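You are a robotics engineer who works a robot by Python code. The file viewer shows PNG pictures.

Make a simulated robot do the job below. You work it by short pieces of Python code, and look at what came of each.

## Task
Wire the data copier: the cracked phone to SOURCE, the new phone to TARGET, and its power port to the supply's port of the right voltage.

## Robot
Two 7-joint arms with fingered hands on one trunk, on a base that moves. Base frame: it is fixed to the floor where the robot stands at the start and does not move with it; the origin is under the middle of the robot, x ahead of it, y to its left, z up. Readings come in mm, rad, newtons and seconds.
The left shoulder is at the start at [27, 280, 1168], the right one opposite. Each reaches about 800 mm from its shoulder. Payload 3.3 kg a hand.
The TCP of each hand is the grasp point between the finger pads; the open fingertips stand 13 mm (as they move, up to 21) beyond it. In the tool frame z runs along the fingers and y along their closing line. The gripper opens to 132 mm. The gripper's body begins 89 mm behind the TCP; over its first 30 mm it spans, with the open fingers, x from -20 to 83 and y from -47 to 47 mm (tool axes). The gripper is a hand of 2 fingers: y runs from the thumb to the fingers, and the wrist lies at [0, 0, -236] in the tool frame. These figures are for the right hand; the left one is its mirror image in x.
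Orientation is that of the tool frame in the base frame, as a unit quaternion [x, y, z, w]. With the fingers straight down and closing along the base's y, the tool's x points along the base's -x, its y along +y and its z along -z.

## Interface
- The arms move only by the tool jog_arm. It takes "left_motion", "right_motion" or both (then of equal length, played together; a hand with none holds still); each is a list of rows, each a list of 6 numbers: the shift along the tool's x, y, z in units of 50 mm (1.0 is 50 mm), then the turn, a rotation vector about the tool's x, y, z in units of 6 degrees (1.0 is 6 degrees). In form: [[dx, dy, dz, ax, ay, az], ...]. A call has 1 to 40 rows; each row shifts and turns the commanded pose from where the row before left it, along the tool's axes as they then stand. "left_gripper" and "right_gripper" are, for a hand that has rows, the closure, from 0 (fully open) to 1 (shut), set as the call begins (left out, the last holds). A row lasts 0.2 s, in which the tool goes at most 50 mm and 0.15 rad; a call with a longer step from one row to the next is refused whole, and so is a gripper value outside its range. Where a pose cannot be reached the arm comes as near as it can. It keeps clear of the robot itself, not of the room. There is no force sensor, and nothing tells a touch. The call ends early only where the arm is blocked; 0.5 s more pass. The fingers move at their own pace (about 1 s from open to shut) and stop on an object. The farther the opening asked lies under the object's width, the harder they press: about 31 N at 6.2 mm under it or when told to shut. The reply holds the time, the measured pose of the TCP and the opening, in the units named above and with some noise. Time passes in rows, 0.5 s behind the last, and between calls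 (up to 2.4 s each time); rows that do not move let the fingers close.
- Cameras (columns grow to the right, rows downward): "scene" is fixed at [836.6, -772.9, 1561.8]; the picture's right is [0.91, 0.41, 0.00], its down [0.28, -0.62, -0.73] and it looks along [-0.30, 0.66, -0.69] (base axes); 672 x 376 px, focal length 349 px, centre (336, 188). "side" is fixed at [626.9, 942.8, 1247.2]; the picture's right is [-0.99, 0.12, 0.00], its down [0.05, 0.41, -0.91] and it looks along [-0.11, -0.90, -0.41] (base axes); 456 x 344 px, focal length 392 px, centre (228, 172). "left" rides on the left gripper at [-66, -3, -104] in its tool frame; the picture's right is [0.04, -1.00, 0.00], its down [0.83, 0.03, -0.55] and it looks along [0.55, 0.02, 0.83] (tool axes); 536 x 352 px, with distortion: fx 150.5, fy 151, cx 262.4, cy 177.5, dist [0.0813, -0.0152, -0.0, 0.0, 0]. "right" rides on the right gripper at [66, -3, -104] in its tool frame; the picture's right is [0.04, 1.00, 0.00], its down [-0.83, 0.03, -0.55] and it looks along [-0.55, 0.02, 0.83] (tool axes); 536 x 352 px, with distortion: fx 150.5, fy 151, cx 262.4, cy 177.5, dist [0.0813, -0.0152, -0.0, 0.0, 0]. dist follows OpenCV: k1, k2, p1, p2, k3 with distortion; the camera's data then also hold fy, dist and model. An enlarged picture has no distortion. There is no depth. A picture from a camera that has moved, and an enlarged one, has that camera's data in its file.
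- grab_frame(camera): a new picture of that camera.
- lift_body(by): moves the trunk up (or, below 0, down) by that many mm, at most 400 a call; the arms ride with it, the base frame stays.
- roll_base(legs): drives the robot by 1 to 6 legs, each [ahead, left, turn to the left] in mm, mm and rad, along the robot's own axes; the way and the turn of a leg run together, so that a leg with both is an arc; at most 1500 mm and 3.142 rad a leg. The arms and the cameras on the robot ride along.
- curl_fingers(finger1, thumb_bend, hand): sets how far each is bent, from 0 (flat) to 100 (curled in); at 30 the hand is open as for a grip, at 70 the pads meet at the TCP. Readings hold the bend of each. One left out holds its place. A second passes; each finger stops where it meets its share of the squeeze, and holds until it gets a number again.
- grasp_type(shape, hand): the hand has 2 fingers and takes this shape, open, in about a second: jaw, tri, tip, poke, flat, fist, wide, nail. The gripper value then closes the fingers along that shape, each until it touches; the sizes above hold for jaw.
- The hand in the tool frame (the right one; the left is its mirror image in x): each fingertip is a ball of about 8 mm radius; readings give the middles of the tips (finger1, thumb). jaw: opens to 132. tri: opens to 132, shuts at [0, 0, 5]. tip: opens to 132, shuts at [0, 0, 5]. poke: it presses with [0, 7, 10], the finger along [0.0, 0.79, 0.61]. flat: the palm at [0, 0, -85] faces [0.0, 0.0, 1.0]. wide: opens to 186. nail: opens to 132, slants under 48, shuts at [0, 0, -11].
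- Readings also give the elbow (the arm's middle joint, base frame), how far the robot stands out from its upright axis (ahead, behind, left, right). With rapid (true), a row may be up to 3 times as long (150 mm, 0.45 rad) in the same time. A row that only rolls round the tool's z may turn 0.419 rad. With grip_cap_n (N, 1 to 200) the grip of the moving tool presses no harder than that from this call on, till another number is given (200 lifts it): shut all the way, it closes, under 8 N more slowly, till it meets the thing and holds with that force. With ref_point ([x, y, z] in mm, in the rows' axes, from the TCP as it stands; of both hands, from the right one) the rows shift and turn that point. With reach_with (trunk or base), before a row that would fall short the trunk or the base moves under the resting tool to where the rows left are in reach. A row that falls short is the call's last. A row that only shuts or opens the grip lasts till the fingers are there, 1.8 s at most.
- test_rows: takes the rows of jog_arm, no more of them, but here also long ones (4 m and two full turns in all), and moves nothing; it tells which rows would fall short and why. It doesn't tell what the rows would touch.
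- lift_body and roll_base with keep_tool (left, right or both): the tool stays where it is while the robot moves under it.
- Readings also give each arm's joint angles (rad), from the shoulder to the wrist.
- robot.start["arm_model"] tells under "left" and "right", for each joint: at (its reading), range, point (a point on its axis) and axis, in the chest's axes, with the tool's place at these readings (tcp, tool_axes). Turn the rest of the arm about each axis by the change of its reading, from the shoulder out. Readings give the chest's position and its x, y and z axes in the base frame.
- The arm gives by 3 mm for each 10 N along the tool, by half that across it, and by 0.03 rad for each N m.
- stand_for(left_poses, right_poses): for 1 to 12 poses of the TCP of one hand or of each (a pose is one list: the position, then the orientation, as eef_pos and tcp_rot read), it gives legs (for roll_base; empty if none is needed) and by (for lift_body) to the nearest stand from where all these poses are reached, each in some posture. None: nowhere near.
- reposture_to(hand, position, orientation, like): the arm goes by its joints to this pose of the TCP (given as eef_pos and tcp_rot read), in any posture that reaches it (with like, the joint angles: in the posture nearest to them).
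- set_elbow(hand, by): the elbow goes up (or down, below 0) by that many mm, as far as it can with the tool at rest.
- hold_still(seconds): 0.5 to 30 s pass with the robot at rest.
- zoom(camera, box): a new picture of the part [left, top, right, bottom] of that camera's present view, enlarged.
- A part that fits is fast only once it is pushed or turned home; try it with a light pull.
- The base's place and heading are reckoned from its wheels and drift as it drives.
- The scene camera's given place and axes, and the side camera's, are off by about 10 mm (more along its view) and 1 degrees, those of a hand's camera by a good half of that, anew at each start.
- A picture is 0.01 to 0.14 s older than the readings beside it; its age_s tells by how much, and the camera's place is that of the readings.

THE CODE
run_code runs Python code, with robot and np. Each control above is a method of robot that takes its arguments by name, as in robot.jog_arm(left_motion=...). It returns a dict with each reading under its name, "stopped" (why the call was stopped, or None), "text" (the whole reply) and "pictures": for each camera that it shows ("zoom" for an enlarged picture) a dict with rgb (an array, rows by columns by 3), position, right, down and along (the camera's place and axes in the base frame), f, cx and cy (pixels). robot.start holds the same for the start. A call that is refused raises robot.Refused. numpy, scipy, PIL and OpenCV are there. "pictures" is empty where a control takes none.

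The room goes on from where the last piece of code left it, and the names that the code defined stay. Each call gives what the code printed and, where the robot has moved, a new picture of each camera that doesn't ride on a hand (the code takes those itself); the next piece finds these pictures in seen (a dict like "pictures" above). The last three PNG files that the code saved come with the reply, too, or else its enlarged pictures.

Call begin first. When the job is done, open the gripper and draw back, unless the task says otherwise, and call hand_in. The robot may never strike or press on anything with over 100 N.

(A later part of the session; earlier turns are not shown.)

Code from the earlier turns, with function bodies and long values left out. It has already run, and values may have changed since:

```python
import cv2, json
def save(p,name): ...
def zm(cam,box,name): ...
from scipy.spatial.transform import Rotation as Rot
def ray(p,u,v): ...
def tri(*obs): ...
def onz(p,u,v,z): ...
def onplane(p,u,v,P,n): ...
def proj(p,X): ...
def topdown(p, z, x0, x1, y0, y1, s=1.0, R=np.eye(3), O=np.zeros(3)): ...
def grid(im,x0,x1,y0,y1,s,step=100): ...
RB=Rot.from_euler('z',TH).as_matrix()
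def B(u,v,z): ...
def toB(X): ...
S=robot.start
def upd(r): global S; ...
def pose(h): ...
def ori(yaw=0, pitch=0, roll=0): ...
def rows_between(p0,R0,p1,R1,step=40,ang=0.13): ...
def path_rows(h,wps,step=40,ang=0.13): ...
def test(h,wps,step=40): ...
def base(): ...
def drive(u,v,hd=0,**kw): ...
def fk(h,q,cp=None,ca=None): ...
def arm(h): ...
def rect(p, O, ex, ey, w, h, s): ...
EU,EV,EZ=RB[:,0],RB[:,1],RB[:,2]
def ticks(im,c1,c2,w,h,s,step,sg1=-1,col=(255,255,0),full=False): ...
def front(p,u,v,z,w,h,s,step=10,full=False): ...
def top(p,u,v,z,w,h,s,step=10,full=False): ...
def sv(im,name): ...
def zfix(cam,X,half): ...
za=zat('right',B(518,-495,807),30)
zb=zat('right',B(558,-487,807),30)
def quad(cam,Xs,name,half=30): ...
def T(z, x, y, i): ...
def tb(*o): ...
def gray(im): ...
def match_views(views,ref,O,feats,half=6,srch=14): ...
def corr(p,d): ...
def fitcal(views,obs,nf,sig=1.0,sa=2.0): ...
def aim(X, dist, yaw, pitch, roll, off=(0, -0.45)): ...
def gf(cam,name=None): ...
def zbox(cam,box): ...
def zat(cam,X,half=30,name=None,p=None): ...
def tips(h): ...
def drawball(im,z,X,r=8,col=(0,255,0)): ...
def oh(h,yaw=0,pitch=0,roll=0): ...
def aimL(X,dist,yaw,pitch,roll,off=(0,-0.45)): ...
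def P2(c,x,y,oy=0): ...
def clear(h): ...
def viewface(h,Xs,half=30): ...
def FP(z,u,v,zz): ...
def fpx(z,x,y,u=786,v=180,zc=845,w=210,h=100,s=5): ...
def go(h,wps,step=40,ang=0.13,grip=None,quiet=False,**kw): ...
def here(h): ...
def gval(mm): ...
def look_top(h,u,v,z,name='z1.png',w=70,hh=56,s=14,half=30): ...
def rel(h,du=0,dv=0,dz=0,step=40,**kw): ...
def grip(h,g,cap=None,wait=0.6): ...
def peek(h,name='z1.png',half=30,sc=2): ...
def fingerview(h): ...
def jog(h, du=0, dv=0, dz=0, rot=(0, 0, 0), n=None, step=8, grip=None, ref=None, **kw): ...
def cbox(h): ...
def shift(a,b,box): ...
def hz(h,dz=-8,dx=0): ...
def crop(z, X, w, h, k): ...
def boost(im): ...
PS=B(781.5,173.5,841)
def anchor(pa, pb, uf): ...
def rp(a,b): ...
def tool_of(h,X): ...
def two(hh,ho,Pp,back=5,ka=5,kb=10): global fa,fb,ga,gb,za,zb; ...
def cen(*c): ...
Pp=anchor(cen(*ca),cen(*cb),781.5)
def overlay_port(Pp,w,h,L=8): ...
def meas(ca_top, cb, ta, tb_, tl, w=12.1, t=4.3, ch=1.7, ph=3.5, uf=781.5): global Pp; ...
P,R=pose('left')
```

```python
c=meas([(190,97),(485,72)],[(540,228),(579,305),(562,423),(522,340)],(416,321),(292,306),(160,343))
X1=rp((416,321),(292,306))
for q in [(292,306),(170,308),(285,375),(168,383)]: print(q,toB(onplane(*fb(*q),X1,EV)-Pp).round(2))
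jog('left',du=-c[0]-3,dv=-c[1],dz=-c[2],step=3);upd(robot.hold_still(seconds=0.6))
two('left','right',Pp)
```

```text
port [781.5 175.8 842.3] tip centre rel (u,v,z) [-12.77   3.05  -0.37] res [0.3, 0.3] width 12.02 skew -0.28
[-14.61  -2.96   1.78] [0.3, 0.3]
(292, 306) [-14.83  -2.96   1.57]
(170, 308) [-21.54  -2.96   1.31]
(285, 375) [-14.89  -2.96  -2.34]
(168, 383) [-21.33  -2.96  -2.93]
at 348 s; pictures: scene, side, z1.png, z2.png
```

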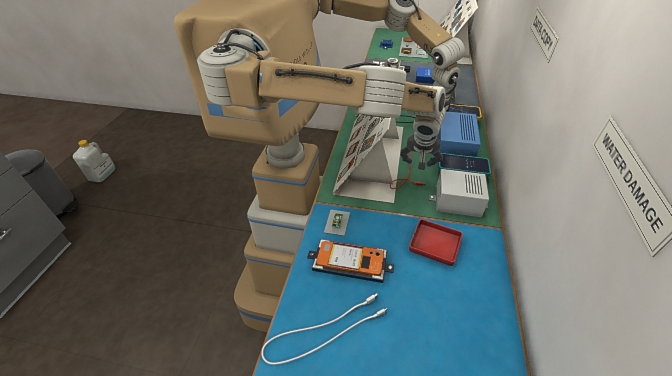

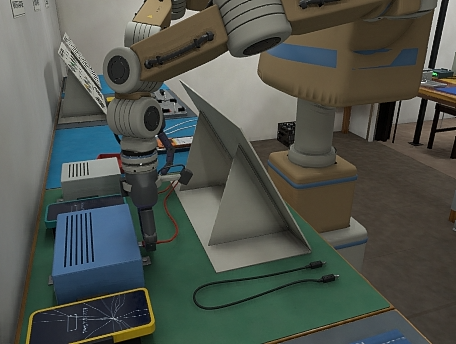

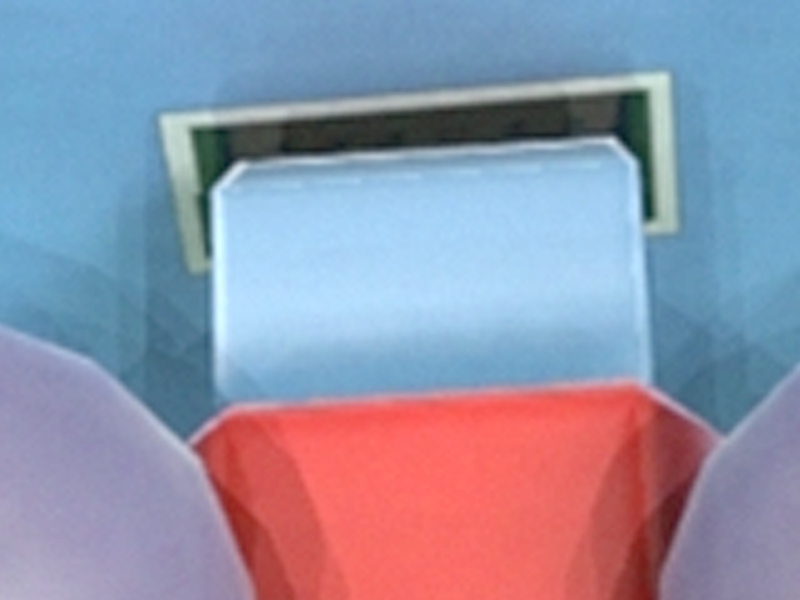

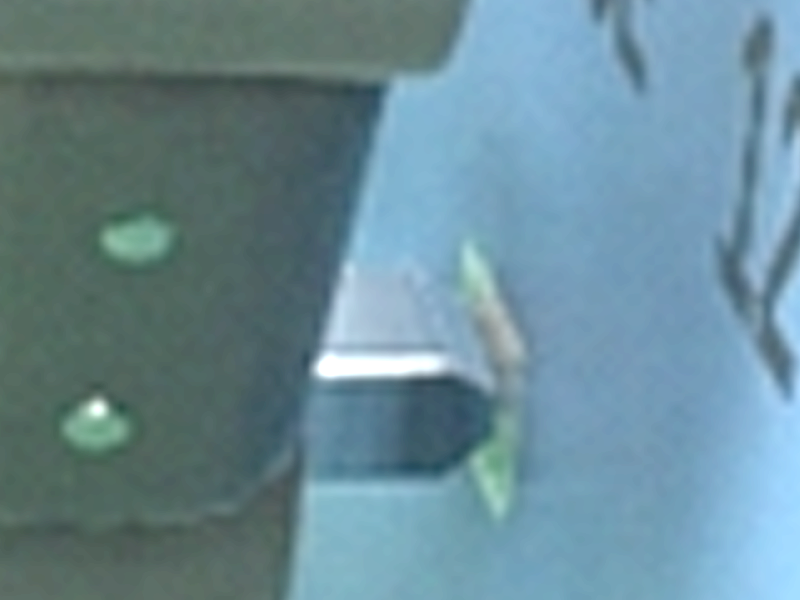

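```python
jog('left',du=4,dz=-0.2,step=1.25);jog('left',du=5,dz=0.5,step=1.25);upd(robot.hold_still(seconds=0.6))
two('left','right',Pp,ka=3,kb=6);print(here('left'),S['left_opening'],S['left_fingertips'])
```

```text
[765.087 173.803 834.8  ] 8.2 [[0.6, 12.0, -10.1], [0.3, -14.9, -11.1]]
at 351 s; pictures: scene, side, z1.png, z2.png
```

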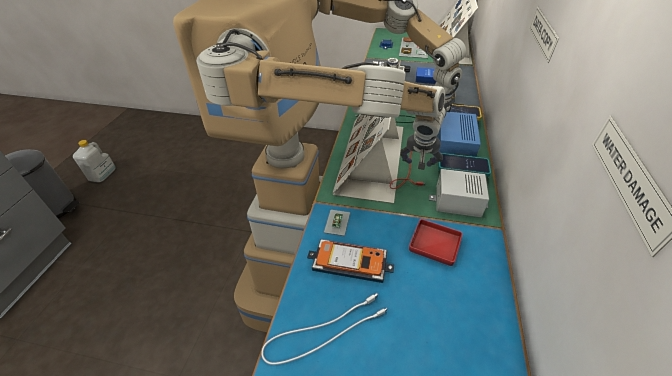

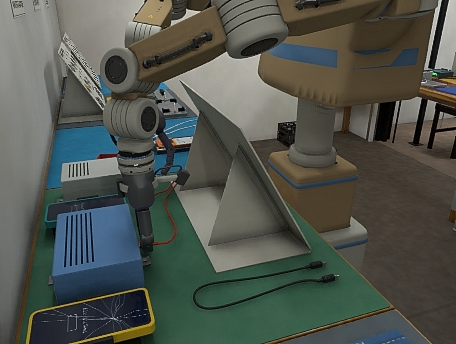

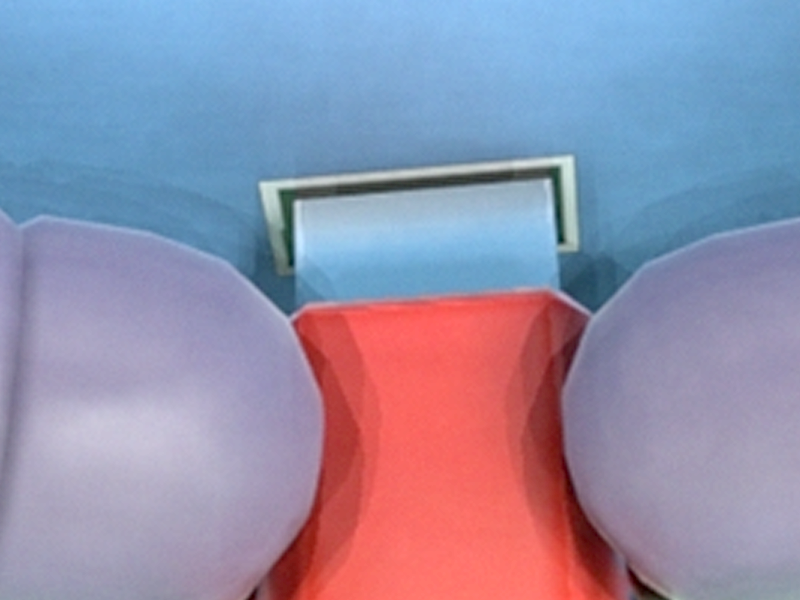

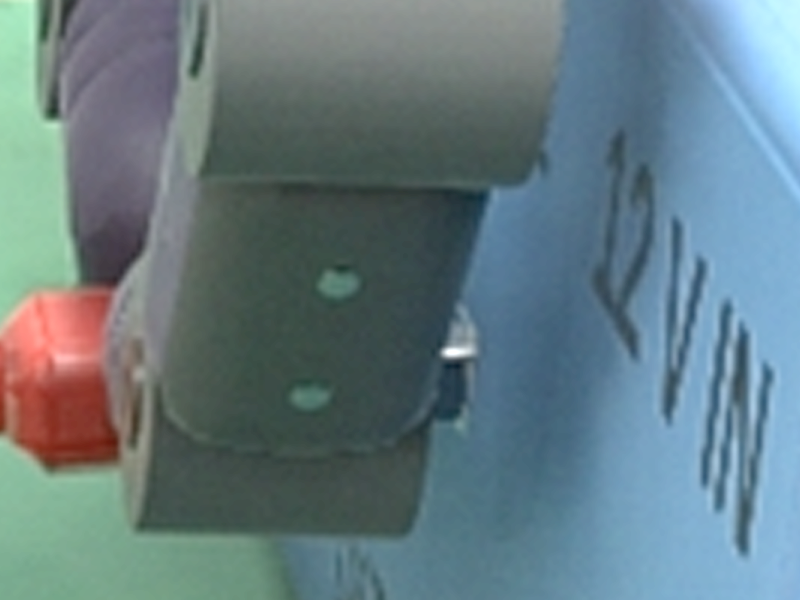

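```python
def angs(h):
    P,R=pose(h);return np.degrees(RB.T@Rot.from_matrix(R@oh(h,0).T).as_rotvec()).round(2)
print(angs('left'));arm('left')
zs=zm('side',[115,215,191,272],'z3.png')
z=hz('left');sv(cv2.resize(boost(z['rgb'][::-1,::-1]),None,fx=2,fy=2,interpolation=cv2.INTER_CUBIC),'z1.png')
ib,fb,gb=crop(zb,Pp-EU*20,1200,700,6);sv(boost(ib),'z2.png')
```

```text
[ 3.38  0.33 -0.24]
left q [1.47, 0.175, -2.059, 0.848, -1.15, 0.197, 0.749] elbow [ 592.  232. 1222.] j5 [ 753.  145. 1143.] wrist [ 763.  159. 1074.] chest [ 287.  -74. 1268.]
at 351 s; pictures: z3.png, z1.png, z2.png
```

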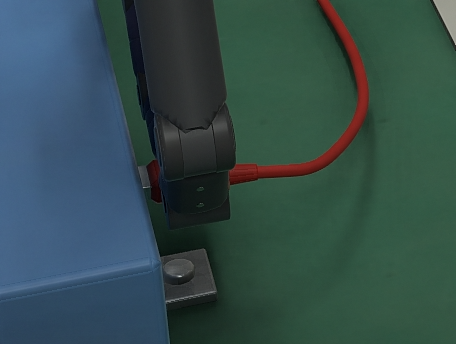

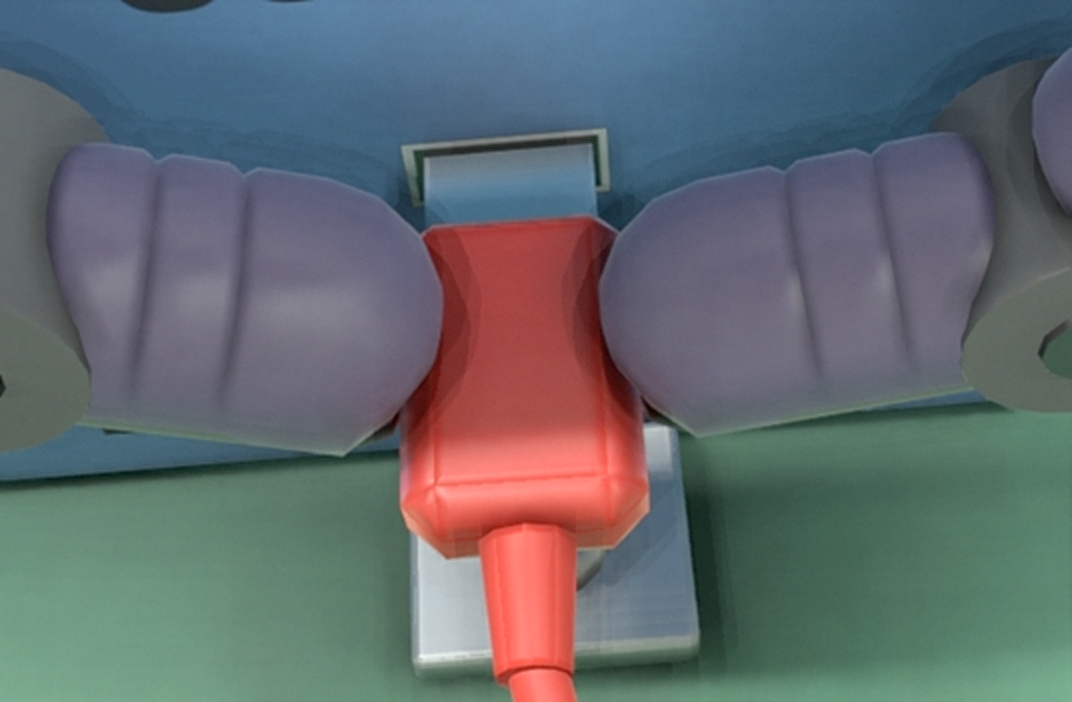

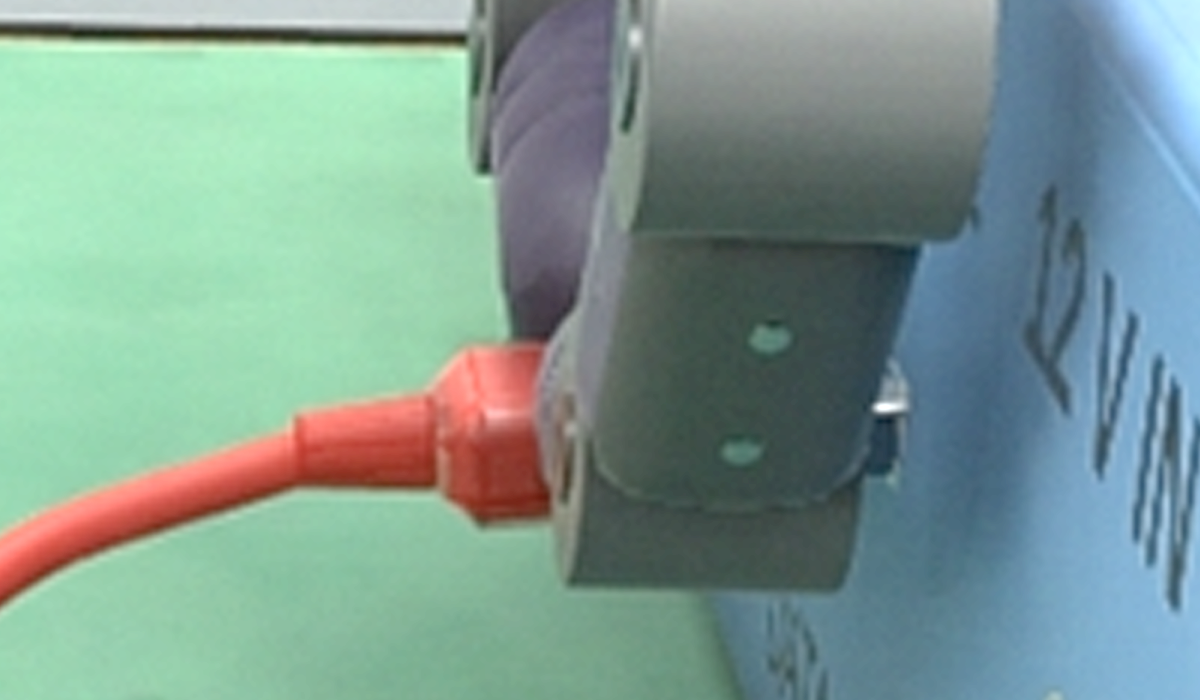

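```python
def both(h='left',o='right',P=None,k=6):
    global za,zb,fa,fb,ga,gb
    P=Pp if P is None else P
    za=zat(h,P-EU*14,29.5);zb=zat(o,P-EU*14,29.5)
    ia,fa,ga=crop(za,P-EU*14,600,700,2.5);ib,fb,gb=crop(zb,P-EU*20,1100,600,k)
    sv(boost(ia),'z1.png');sv(boost(ib),'z2.png');print(here(h),S[h+'_opening'],S[h+'_fingertips'],angs(h))
jog('left',dz=1.6,du=-0.5,step=0.8);upd(robot.hold_still(seconds=0.6))
both()
```

```text
[765.521 173.913 835.7  ] 7.8 [[0.6, 12.0, -10.1], [0.3, -14.9, -11.1]] [ 3.38  0.33 -0.24]
at 352 s; pictures: scene, side, z1.png, z2.png
```

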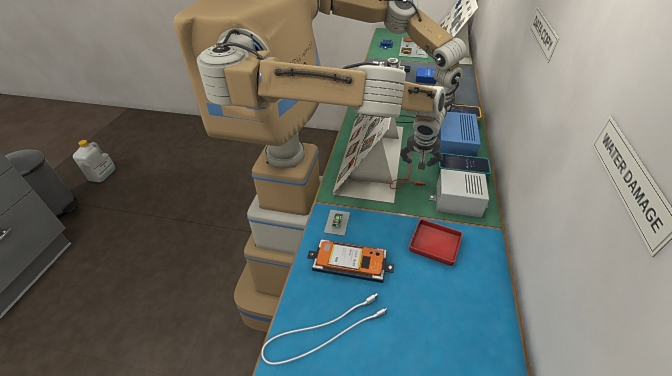

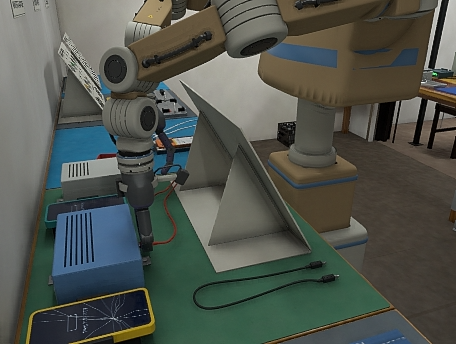

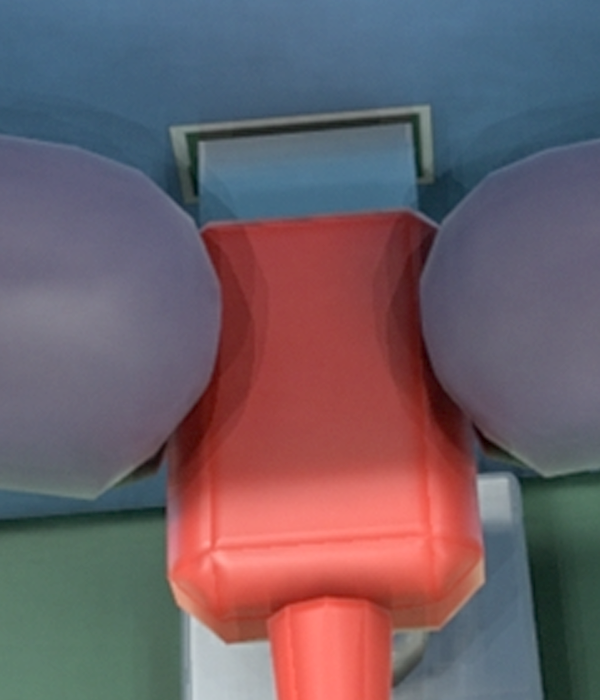

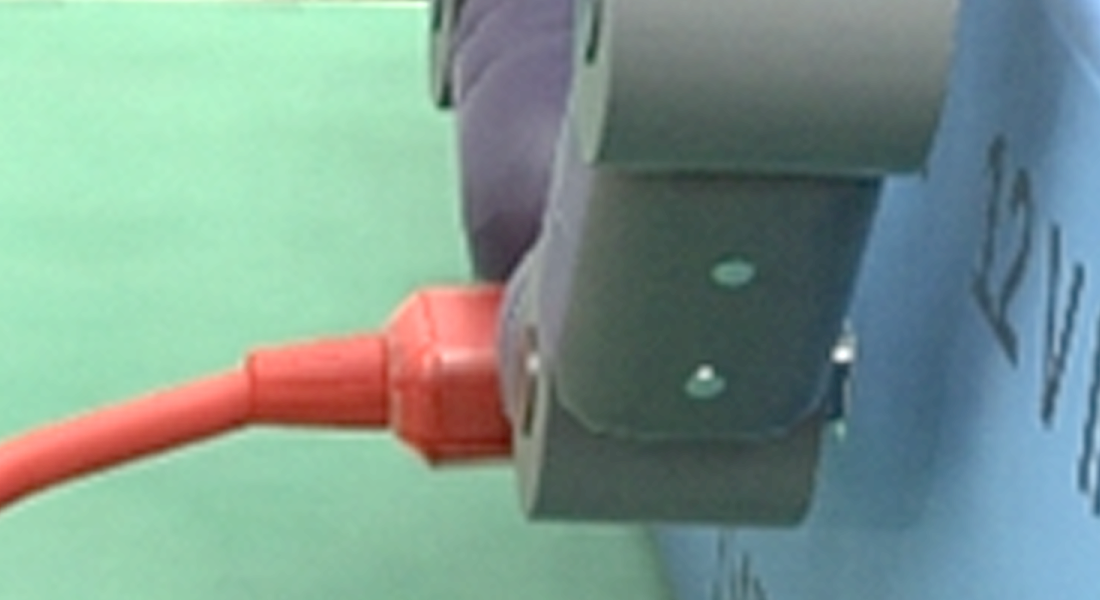

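```python
grip('left',1,cap=30)
tipT=tool_of('left',Pp+B(2,0,0))
jog('left',dz=-0.6,rot=(0,4.5,0),ref=tipT,step=0.6);upd(robot.hold_still(seconds=0.6))
both()
```

```text
left open 7.4 [[0.6, 12.0, -10.1], [0.4, -13.9, -10.9]]
[767.182 173.551 838.1  ] 7.0 [[0.6, 12.0, -10.1], [0.4, -13.9, -10.9]] [ 3.39  4.71 -0.34]
at 355 s; pictures: scene, side, z1.png, z2.png
```

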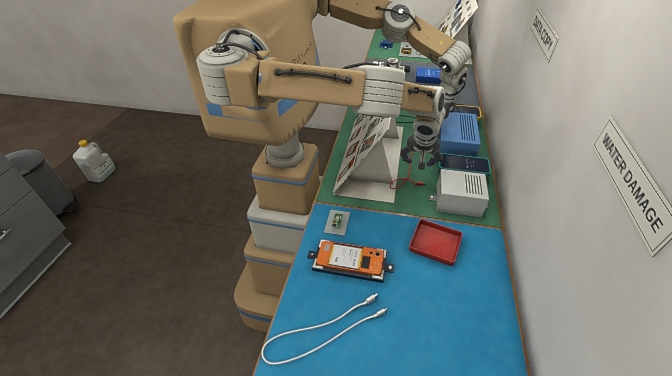

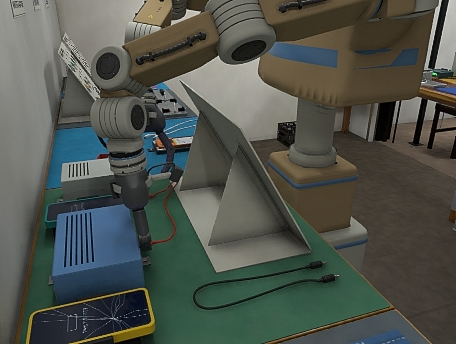

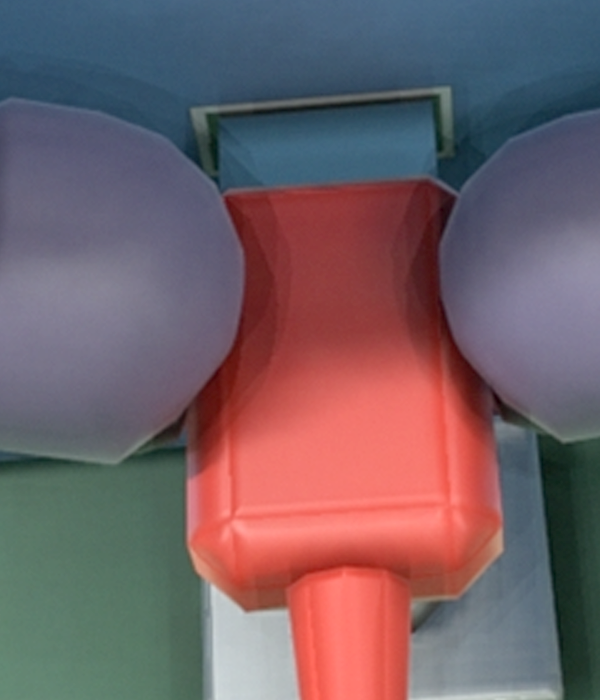

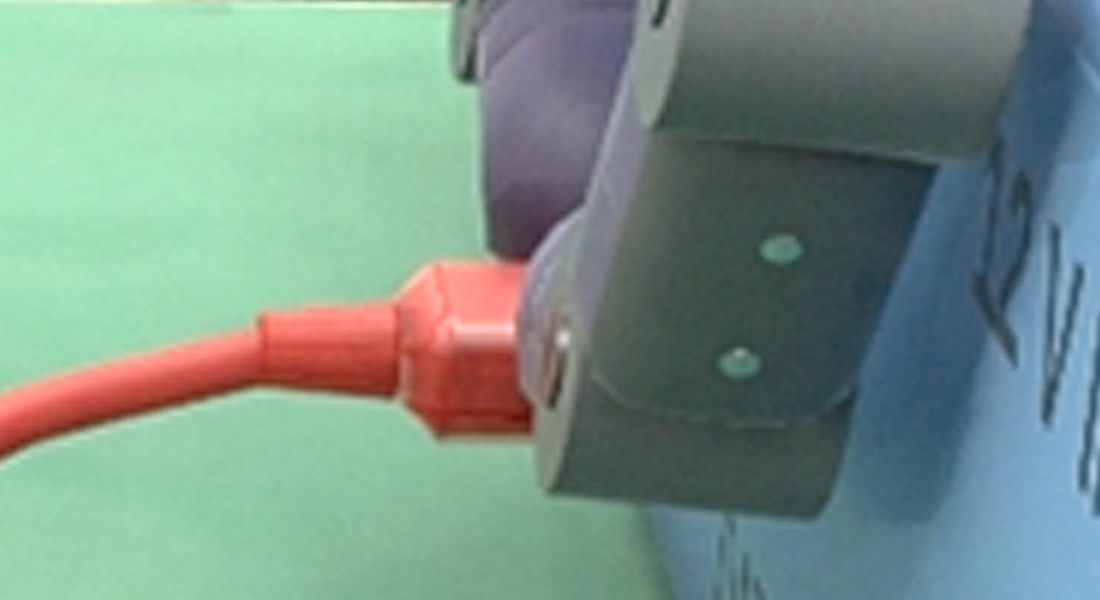

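```python
jog('left',du=-1.5,dz=-0.6,step=1)
grip('left',1,cap=2.5)
jog('left',du=-2.5,step=1);upd(robot.hold_still(seconds=0.5))
both()
grip('left',1,cap=10)
```

```text
left open 8.3 [[0.6, 12.0, -10.1], [-0.4, -15.1, -10.7]]
[766.043 173.492 836.7  ] 8.3 [[0.6, 12.0, -10.1], [-0.4, -15.1, -10.7]] [ 3.35  4.37 -0.34]
left open 8.2 [[0.6, 12.0, -10.1], [-0.4, -15.1, -10.7]]
at 359 s; pictures: scene, side, z1.png, z2.png
```

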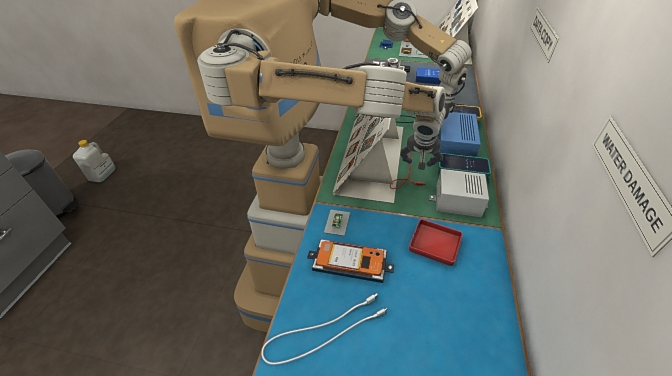

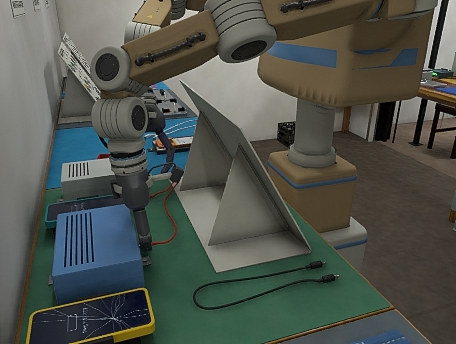

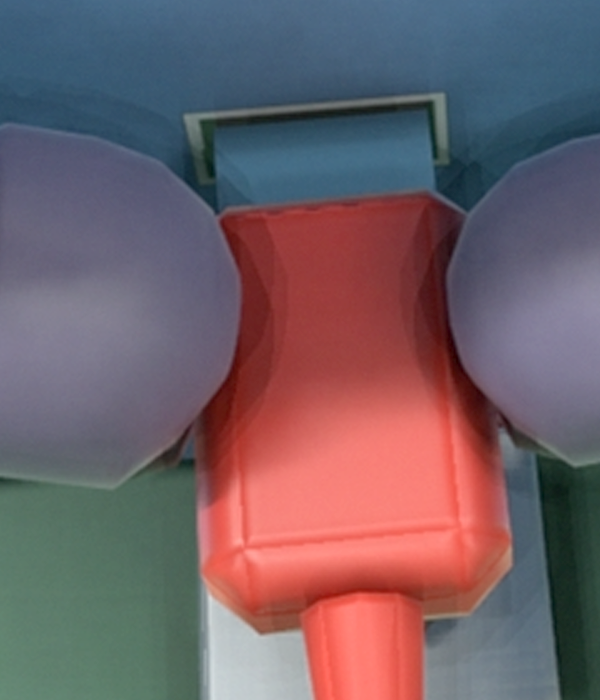

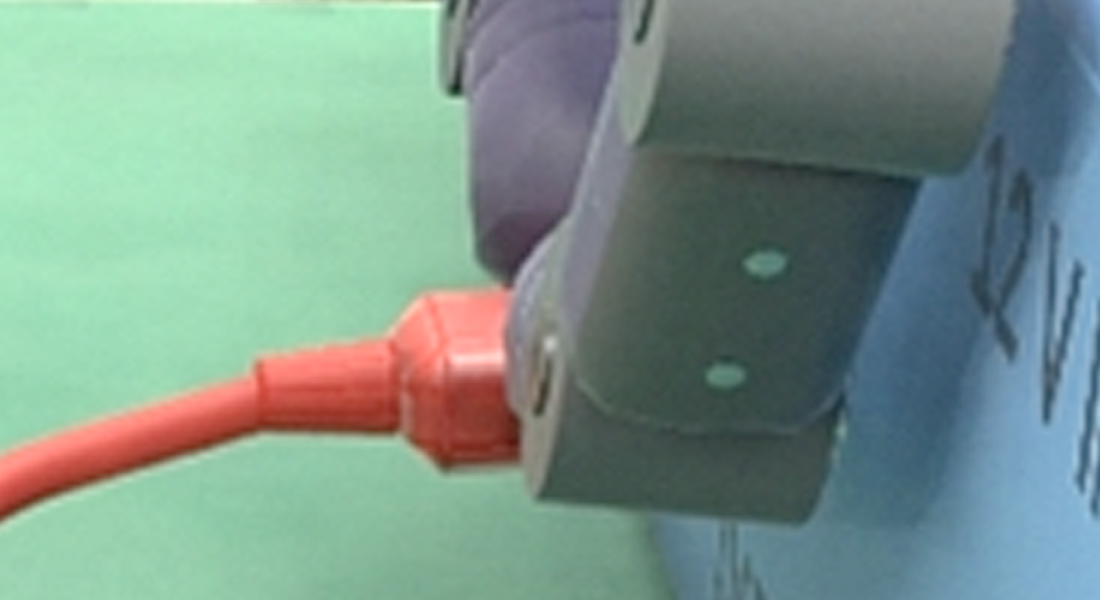

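```python
jog('left',du=-25,step=3)
w=[(B(722,-140,915),oh('right',88,25)),(B(728,-130,915),oh('right',45,20,20)),(B(728,-90,950),oh('right',0,0,45))]
t=test('right',w);print(t)
go('right',w[:1],step=20,grip=gval(24));go('right',w[1:2],step=20);clear('right');go('right',w[2:],step=20);arm('right');clear('right')
w=[(B(735,150,870),oh('left',-20,0)),(B(728,100,895),oh('left',-90,10)),(B(728,30,900),oh('left',-90,45))]
t=test('left',w);print(t)
```

```text
every row is in reach
right fingertips at the last pose, as now bent (base frame): [[725.0, 91.0, 967.0], [734.0, 49.0, 924.0]]
right at B [ 723.3 -141.1  915.8] err [ 1.3 -1.1  0.8] ang [-0.  -0.2  0.2] open 22.1
right at B [ 726.9 -129.2  914.9] err [-1.1  0.8 -0.1] ang [-0.1  0.3 -0.4] open 22.1
 card clearance upper,fore,j5,wrist,hand [310, 176, 136, 111, 84] cam 62
right at B [725.8 -88.4 949.6] err [-2.2  1.6 -0.4] ang [ 0.3 -0.3  0.3] open 22.0
right q [1.36, 0.408, -1.604, 1.379, -0.761, 0.284, 0.984] elbow [ 575. -443. 1209.] j5 [ 706. -296. 1173.] wrist [ 722. -256. 1117.] chest [ 289.  -73. 1270.]
 card clearance upper,fore,j5,wrist,hand [310, 186, 143, 114, 87] cam 13
every row is in reach
left fingertips at the last pose, as now bent (base frame): [[692.0, 189.0, 907.0], [718.0, 196.0, 907.0]]
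at 367 s; pictures: scene, side
```

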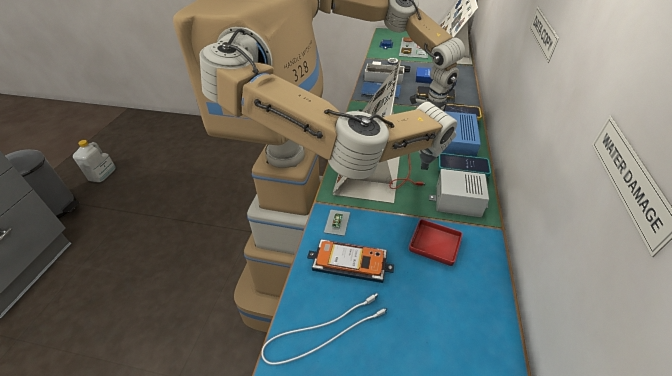

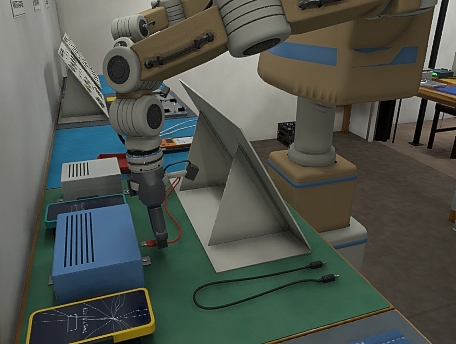

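```python
print(S['left_opening'],S['left_fingertips'],here('left'))
zs=zm('side',[115,215,191,272],'z3.png')
z=zat('left',Pp-EU*22,35);sv(cv2.resize(boost(z['rgb'][::-1,::-1]),None,fx=2,fy=2,interpolation=cv2.INTER_CUBIC),'z1.png')
z=zat('right',Pp-EU*22,30);sv(cv2.resize(boost(z['rgb'][::-1,::-1]),None,fx=2,fy=2,interpolation=cv2.INTER_CUBIC),'z2.png')
```

```text
7.8 [[0.6, 12.0, -10.1], [-0.4, -15.1, -10.7]] [738.55  172.731 837.3  ]
at 367 s; pictures: z3.png, z1.png, z2.png
```

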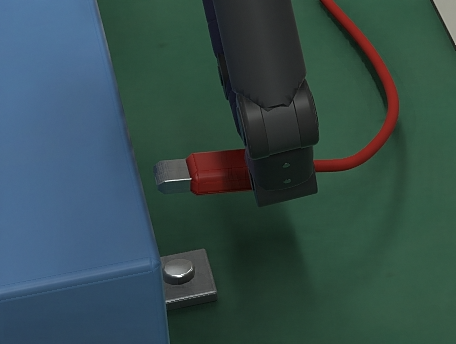

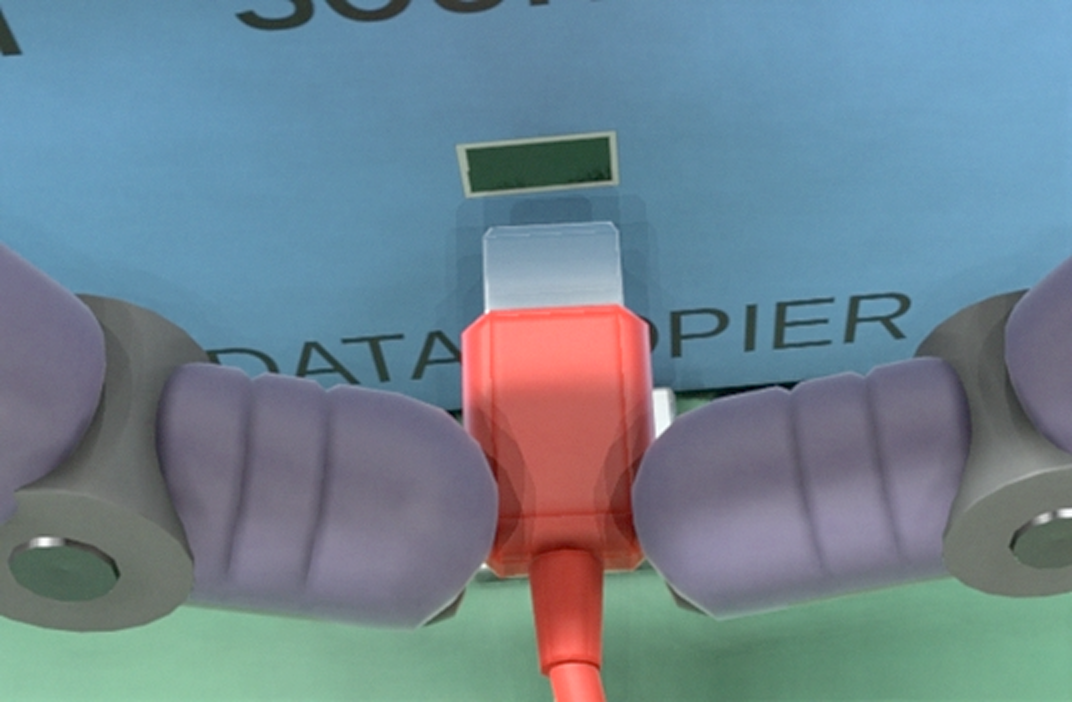

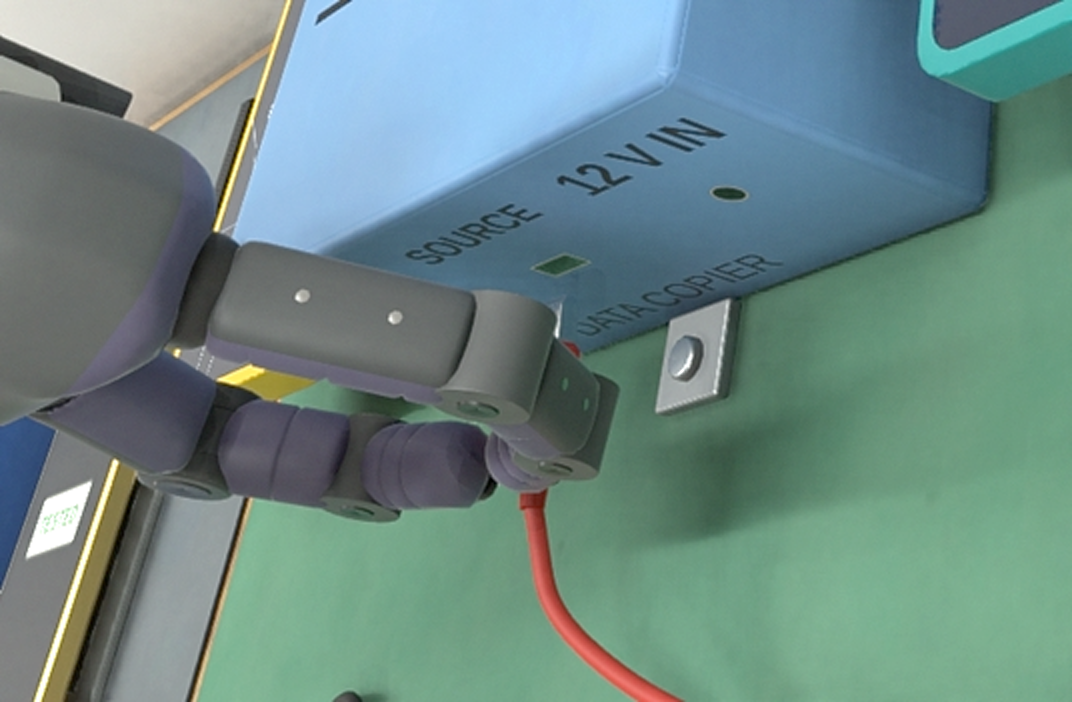

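```python
go('right',[(B(728,-130,915),oh('right',45,20,20)),(B(722,-140,915),oh('right',88,25))],step=20,grip=gval(44))
go('right',[(B(718,-45,882),oh('right',88,25))],step=20);arm('right');clear('right');upd(robot.hold_still(seconds=0.6))
two('left','right',Pp,back=17,ka=2.6,kb=5)
```

```text
right at B [ 722.4 -142.2  914.4] err [ 0.4 -2.2 -0.6] ang [-0.2 -0.2  0.2] open 42.0
right at B [720.1 -46.1 883.5] err [ 2.1 -1.1  1.5] ang [ 0.1  0.2 -0.2] open 42.0
right q [1.562, -0.026, -2.091, 1.171, -0.641, 0.279, -0.185] elbow [ 594. -321. 1250.] j5 [ 693. -170. 1163.] wrist [ 713. -145. 1100.] chest [ 290.  -72. 1269.]
 card clearance upper,fore,j5,wrist,hand [238, 121, 100, 92, 73] cam 76
at 373 s; pictures: scene, side, z1.png, z2.png
```

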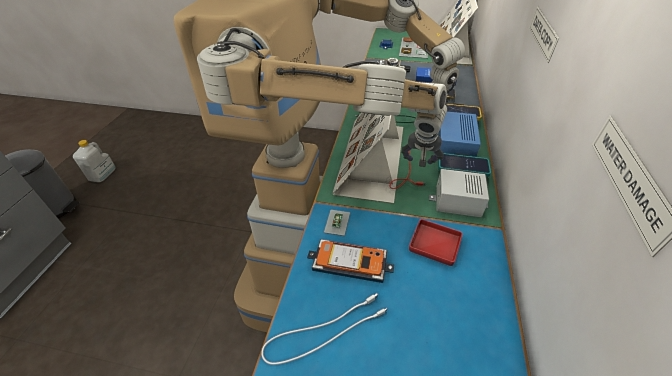

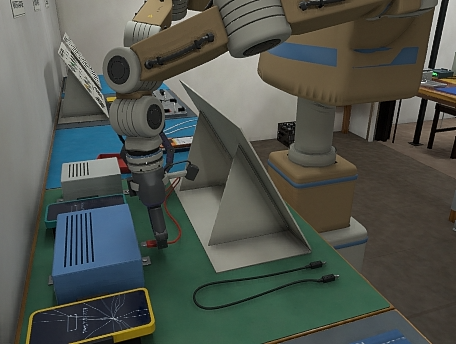

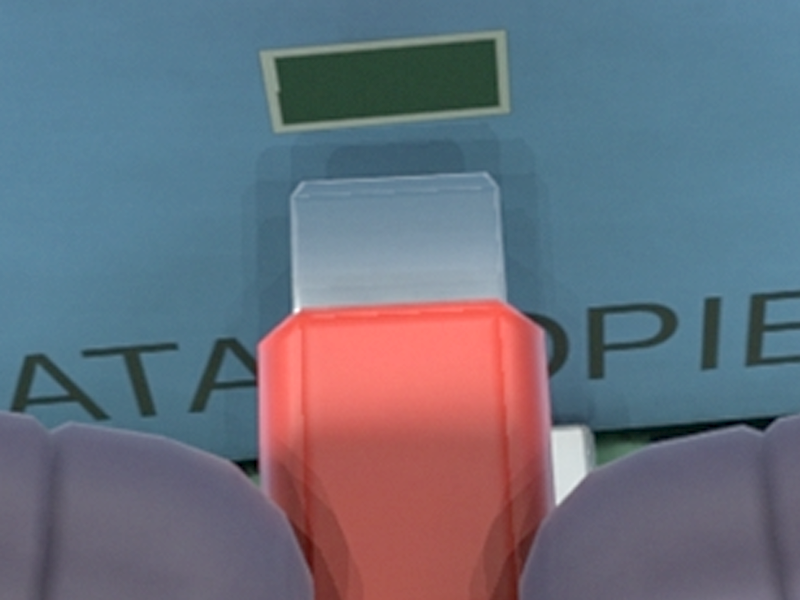

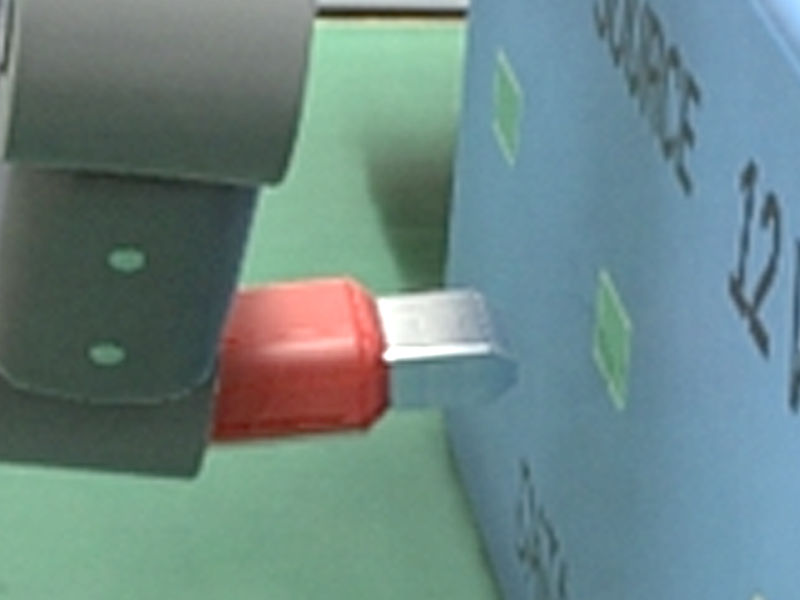

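```python
c=meas([(259,51),(508,30)],[(603,268),(633,325),(622,413),(592,347)],(499,188),(493,352),(291,199))
e=[toB(onplane(*fb(*q),Pp+EV*(c[1]-7.6),EV)) for q in [(212,443),(368,429)]];dd=e[1]-e[0];pit=np.degrees(np.arctan2(dd[2],dd[0]));print('nose-up',pit)
zt=(Pp+B(*c))[2]+2.2
e=[toB(onz(*fa(*q),zt-dz)) for q,dz in [((291,199),0),((293,312),0.8),((499,188),0),((506,298),0.8)]];dd=e[0]+e[2]-e[1]-e[3];yw=np.degrees(np.arctan2(dd[1],dd[0]));print('yaw',yw)
tipT=tool_of('left',Pp+B(*c))
jog('left',du=-c[0]-4,dv=-c[1],dz=-c[2],rot=(0,pit-0.5,-yw),ref=tipT,step=1.5);upd(robot.hold_still(seconds=0.6));arm('left')
P,R=pose('left');print(test('left',[(P+B(18,0,0),R)],step=5))
two('left','right',Pp,back=7,ka=4,kb=8)
```

```text
port [781.5 175.9 841.8] tip centre rel (u,v,z) [-7.77 -0.11 -1.35] res [0.1, 0.1] width 12.08 skew -0.6
nose-up 6.299080189594155
yaw -0.6764020638368456
left q [1.412, -0.063, -2.328, 0.387, -1.276, 0.648, 0.557] elbow [ 587.  168. 1199.] j5 [ 770.  120. 1134.] wrist [ 782.  159. 1076.] chest [ 289.  -73. 1267.]
left hand would fall short: row 3, 4 (row 3: joint 3 at its end (1 is at the shoulder); short by 3.0 mm and 0.0 rad; another posture of the arm reaches the last pose; with reach_with the robot looks for a place from which the rows are in reach)
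left fingertips at the last pose, as now bent (base frame): [[710.0, 320.0, 851.0], [704.0, 345.0, 852.0]]
at 376 s; pictures: scene, side, z1.png, z2.png
```

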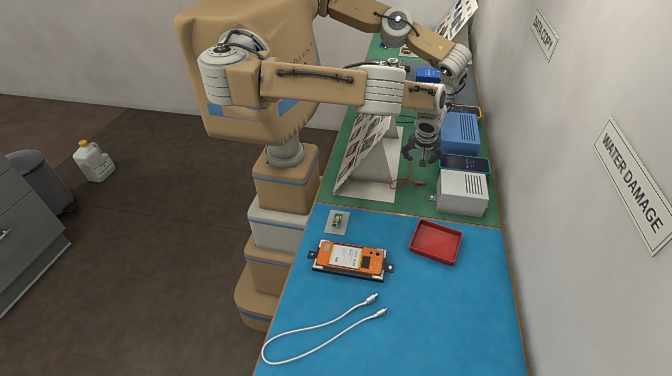

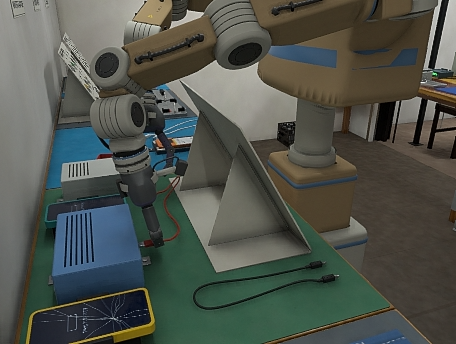

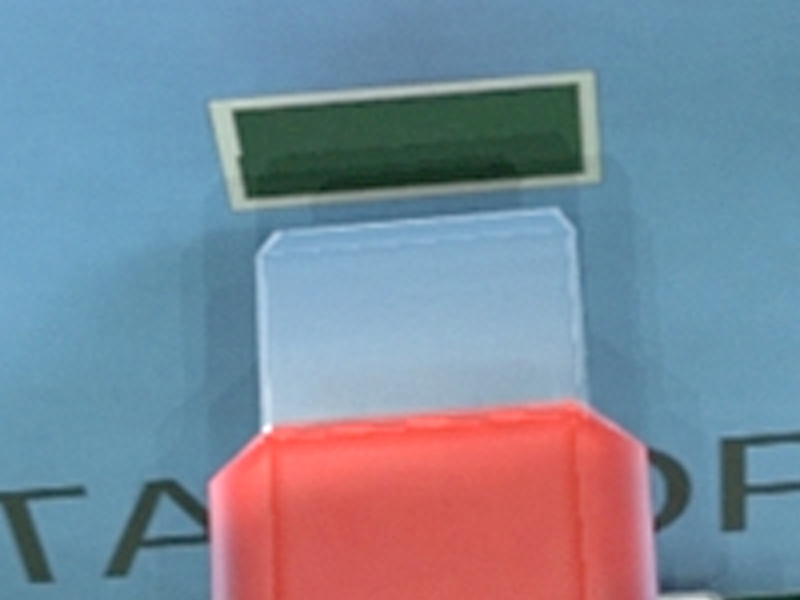

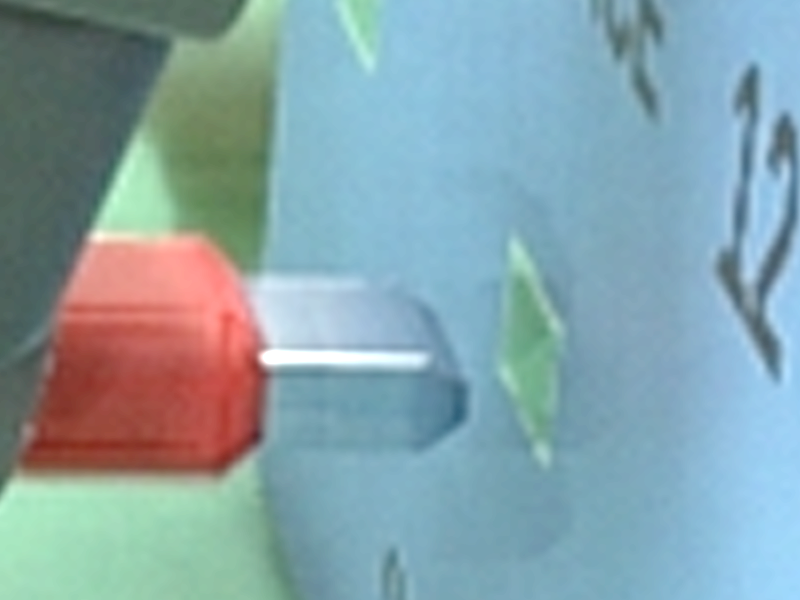

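```python
jog('left',du=-6,step=3)
r=upd(robot.lift_body(by=-45,keep_tool='both'));arm('left');clear('left');arm('right');clear('right')
P,R=pose('left');print(test('left',[(P+B(30,0,0),R)],step=5))
jog('left',du=5,step=2);upd(robot.hold_still(seconds=0.6))
two('left','right',Pp,back=7,ka=4,kb=8)
```

```text
left q [1.552, 0.134, -2.002, 0.759, -1.417, 0.346, 0.634] elbow [ 599.  221. 1199.] j5 [ 772.  138. 1144.] wrist [ 775.  161. 1077.] chest [ 291.  -72. 1222.]
 card clearance upper,fore,j5,wrist,hand [132, 119, 156, 139, 83] cam 35
right q [1.684, 0.007, -2.046, 1.278, -0.693, 0.3, -0.12] elbow [ 597. -330. 1237.] j5 [ 690. -170. 1162.] wrist [ 712. -144. 1100.] chest [ 291.  -72. 1222.]
 card clearance upper,fore,j5,wrist,hand [234, 119, 99, 92, 73] cam 76
every row is in reach
left fingertips at the last pose, as now bent (base frame): [[716.0, 321.0, 851.0], [711.0, 347.0, 853.0]]
at 380 s; pictures: scene, side, z1.png, z2.png
```

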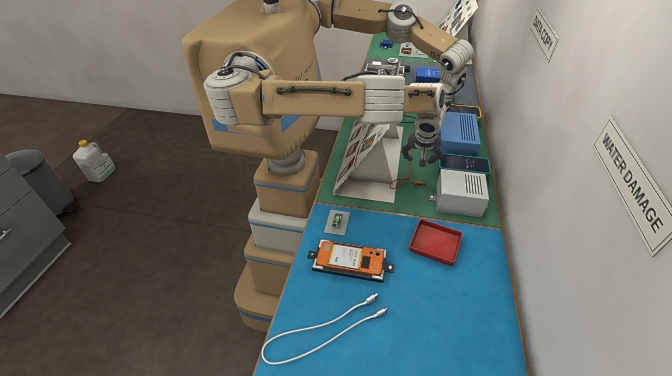

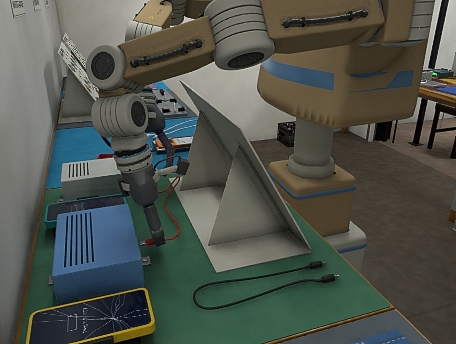

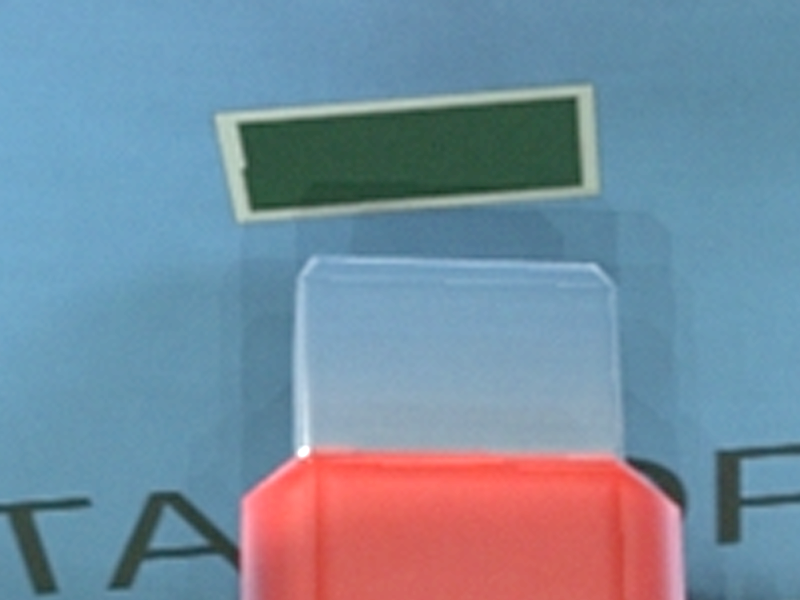

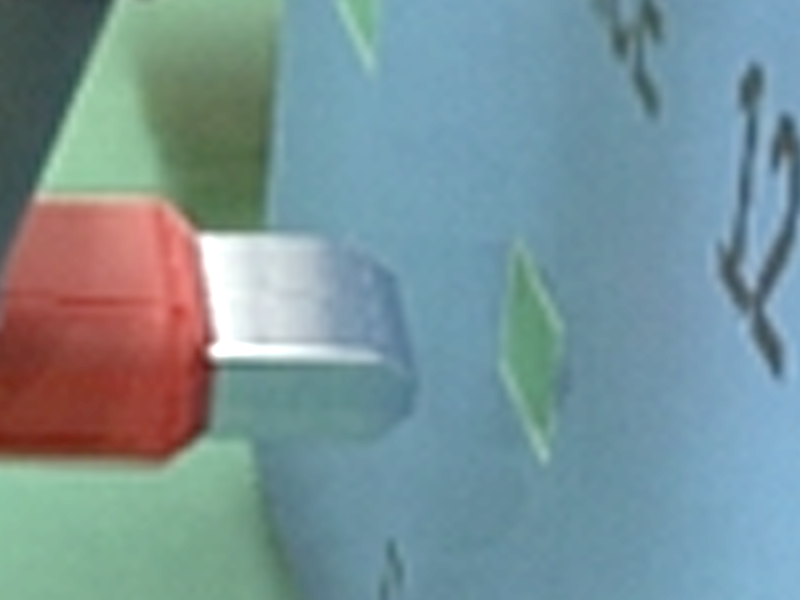

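```python
c=meas([(214,114),(594,85)],[(519,238),(566,332),(546,466),(499,363)],(616,286),(378,357),(297,276))
X1=rp((616,286),(378,357));X2=rp((297,276),(332,236))
dd=toB(X2-X1);rl=np.degrees(np.arctan2(dd[2],dd[1]));yw=-np.degrees(np.arctan2(dd[0],dd[1]));c=toB((X1+X2)/2-Pp)+[1.7,0,-2.15];print(rl,yw,c,S['left_opening'],S['left_fingertips'])
tipT=tool_of('left',Pp+B(*c))
jog('left',du=-c[0]-2.5,dv=-c[1],dz=-c[2],rot=(-rl,0,-yw*0.7),ref=tipT,step=1.5);upd(robot.hold_still(seconds=0.5));arm('left')
two('left','right',Pp,back=7,ka=4,kb=8)
```

```text
port [781.5 175.2 841.4] tip centre rel (u,v,z) [-5.88 -1.63 -0.06] res [0.1, 0.1] width 12.21 skew -1.6
[-8.38 -7.69  2.09] [0.1, 0.1]
[-9.01  4.13  4.28] [0.5, 0.5]
10.53035564709284 3.0450933266405573 [-6.994 -1.779  1.036] 6.0 [[-0.1, 12.1, -9.0], [-0.5, -13.7, -10.4]]
left q [1.583, 0.215, -2.133, 0.791, -1.227, 0.581, 0.578] elbow [ 597.  246. 1205.] j5 [ 774.  180. 1139.] wrist [ 785.  204. 1074.] chest [ 291.  -72. 1222.]
at 382 s; pictures: scene, side, z1.png, z2.png
```

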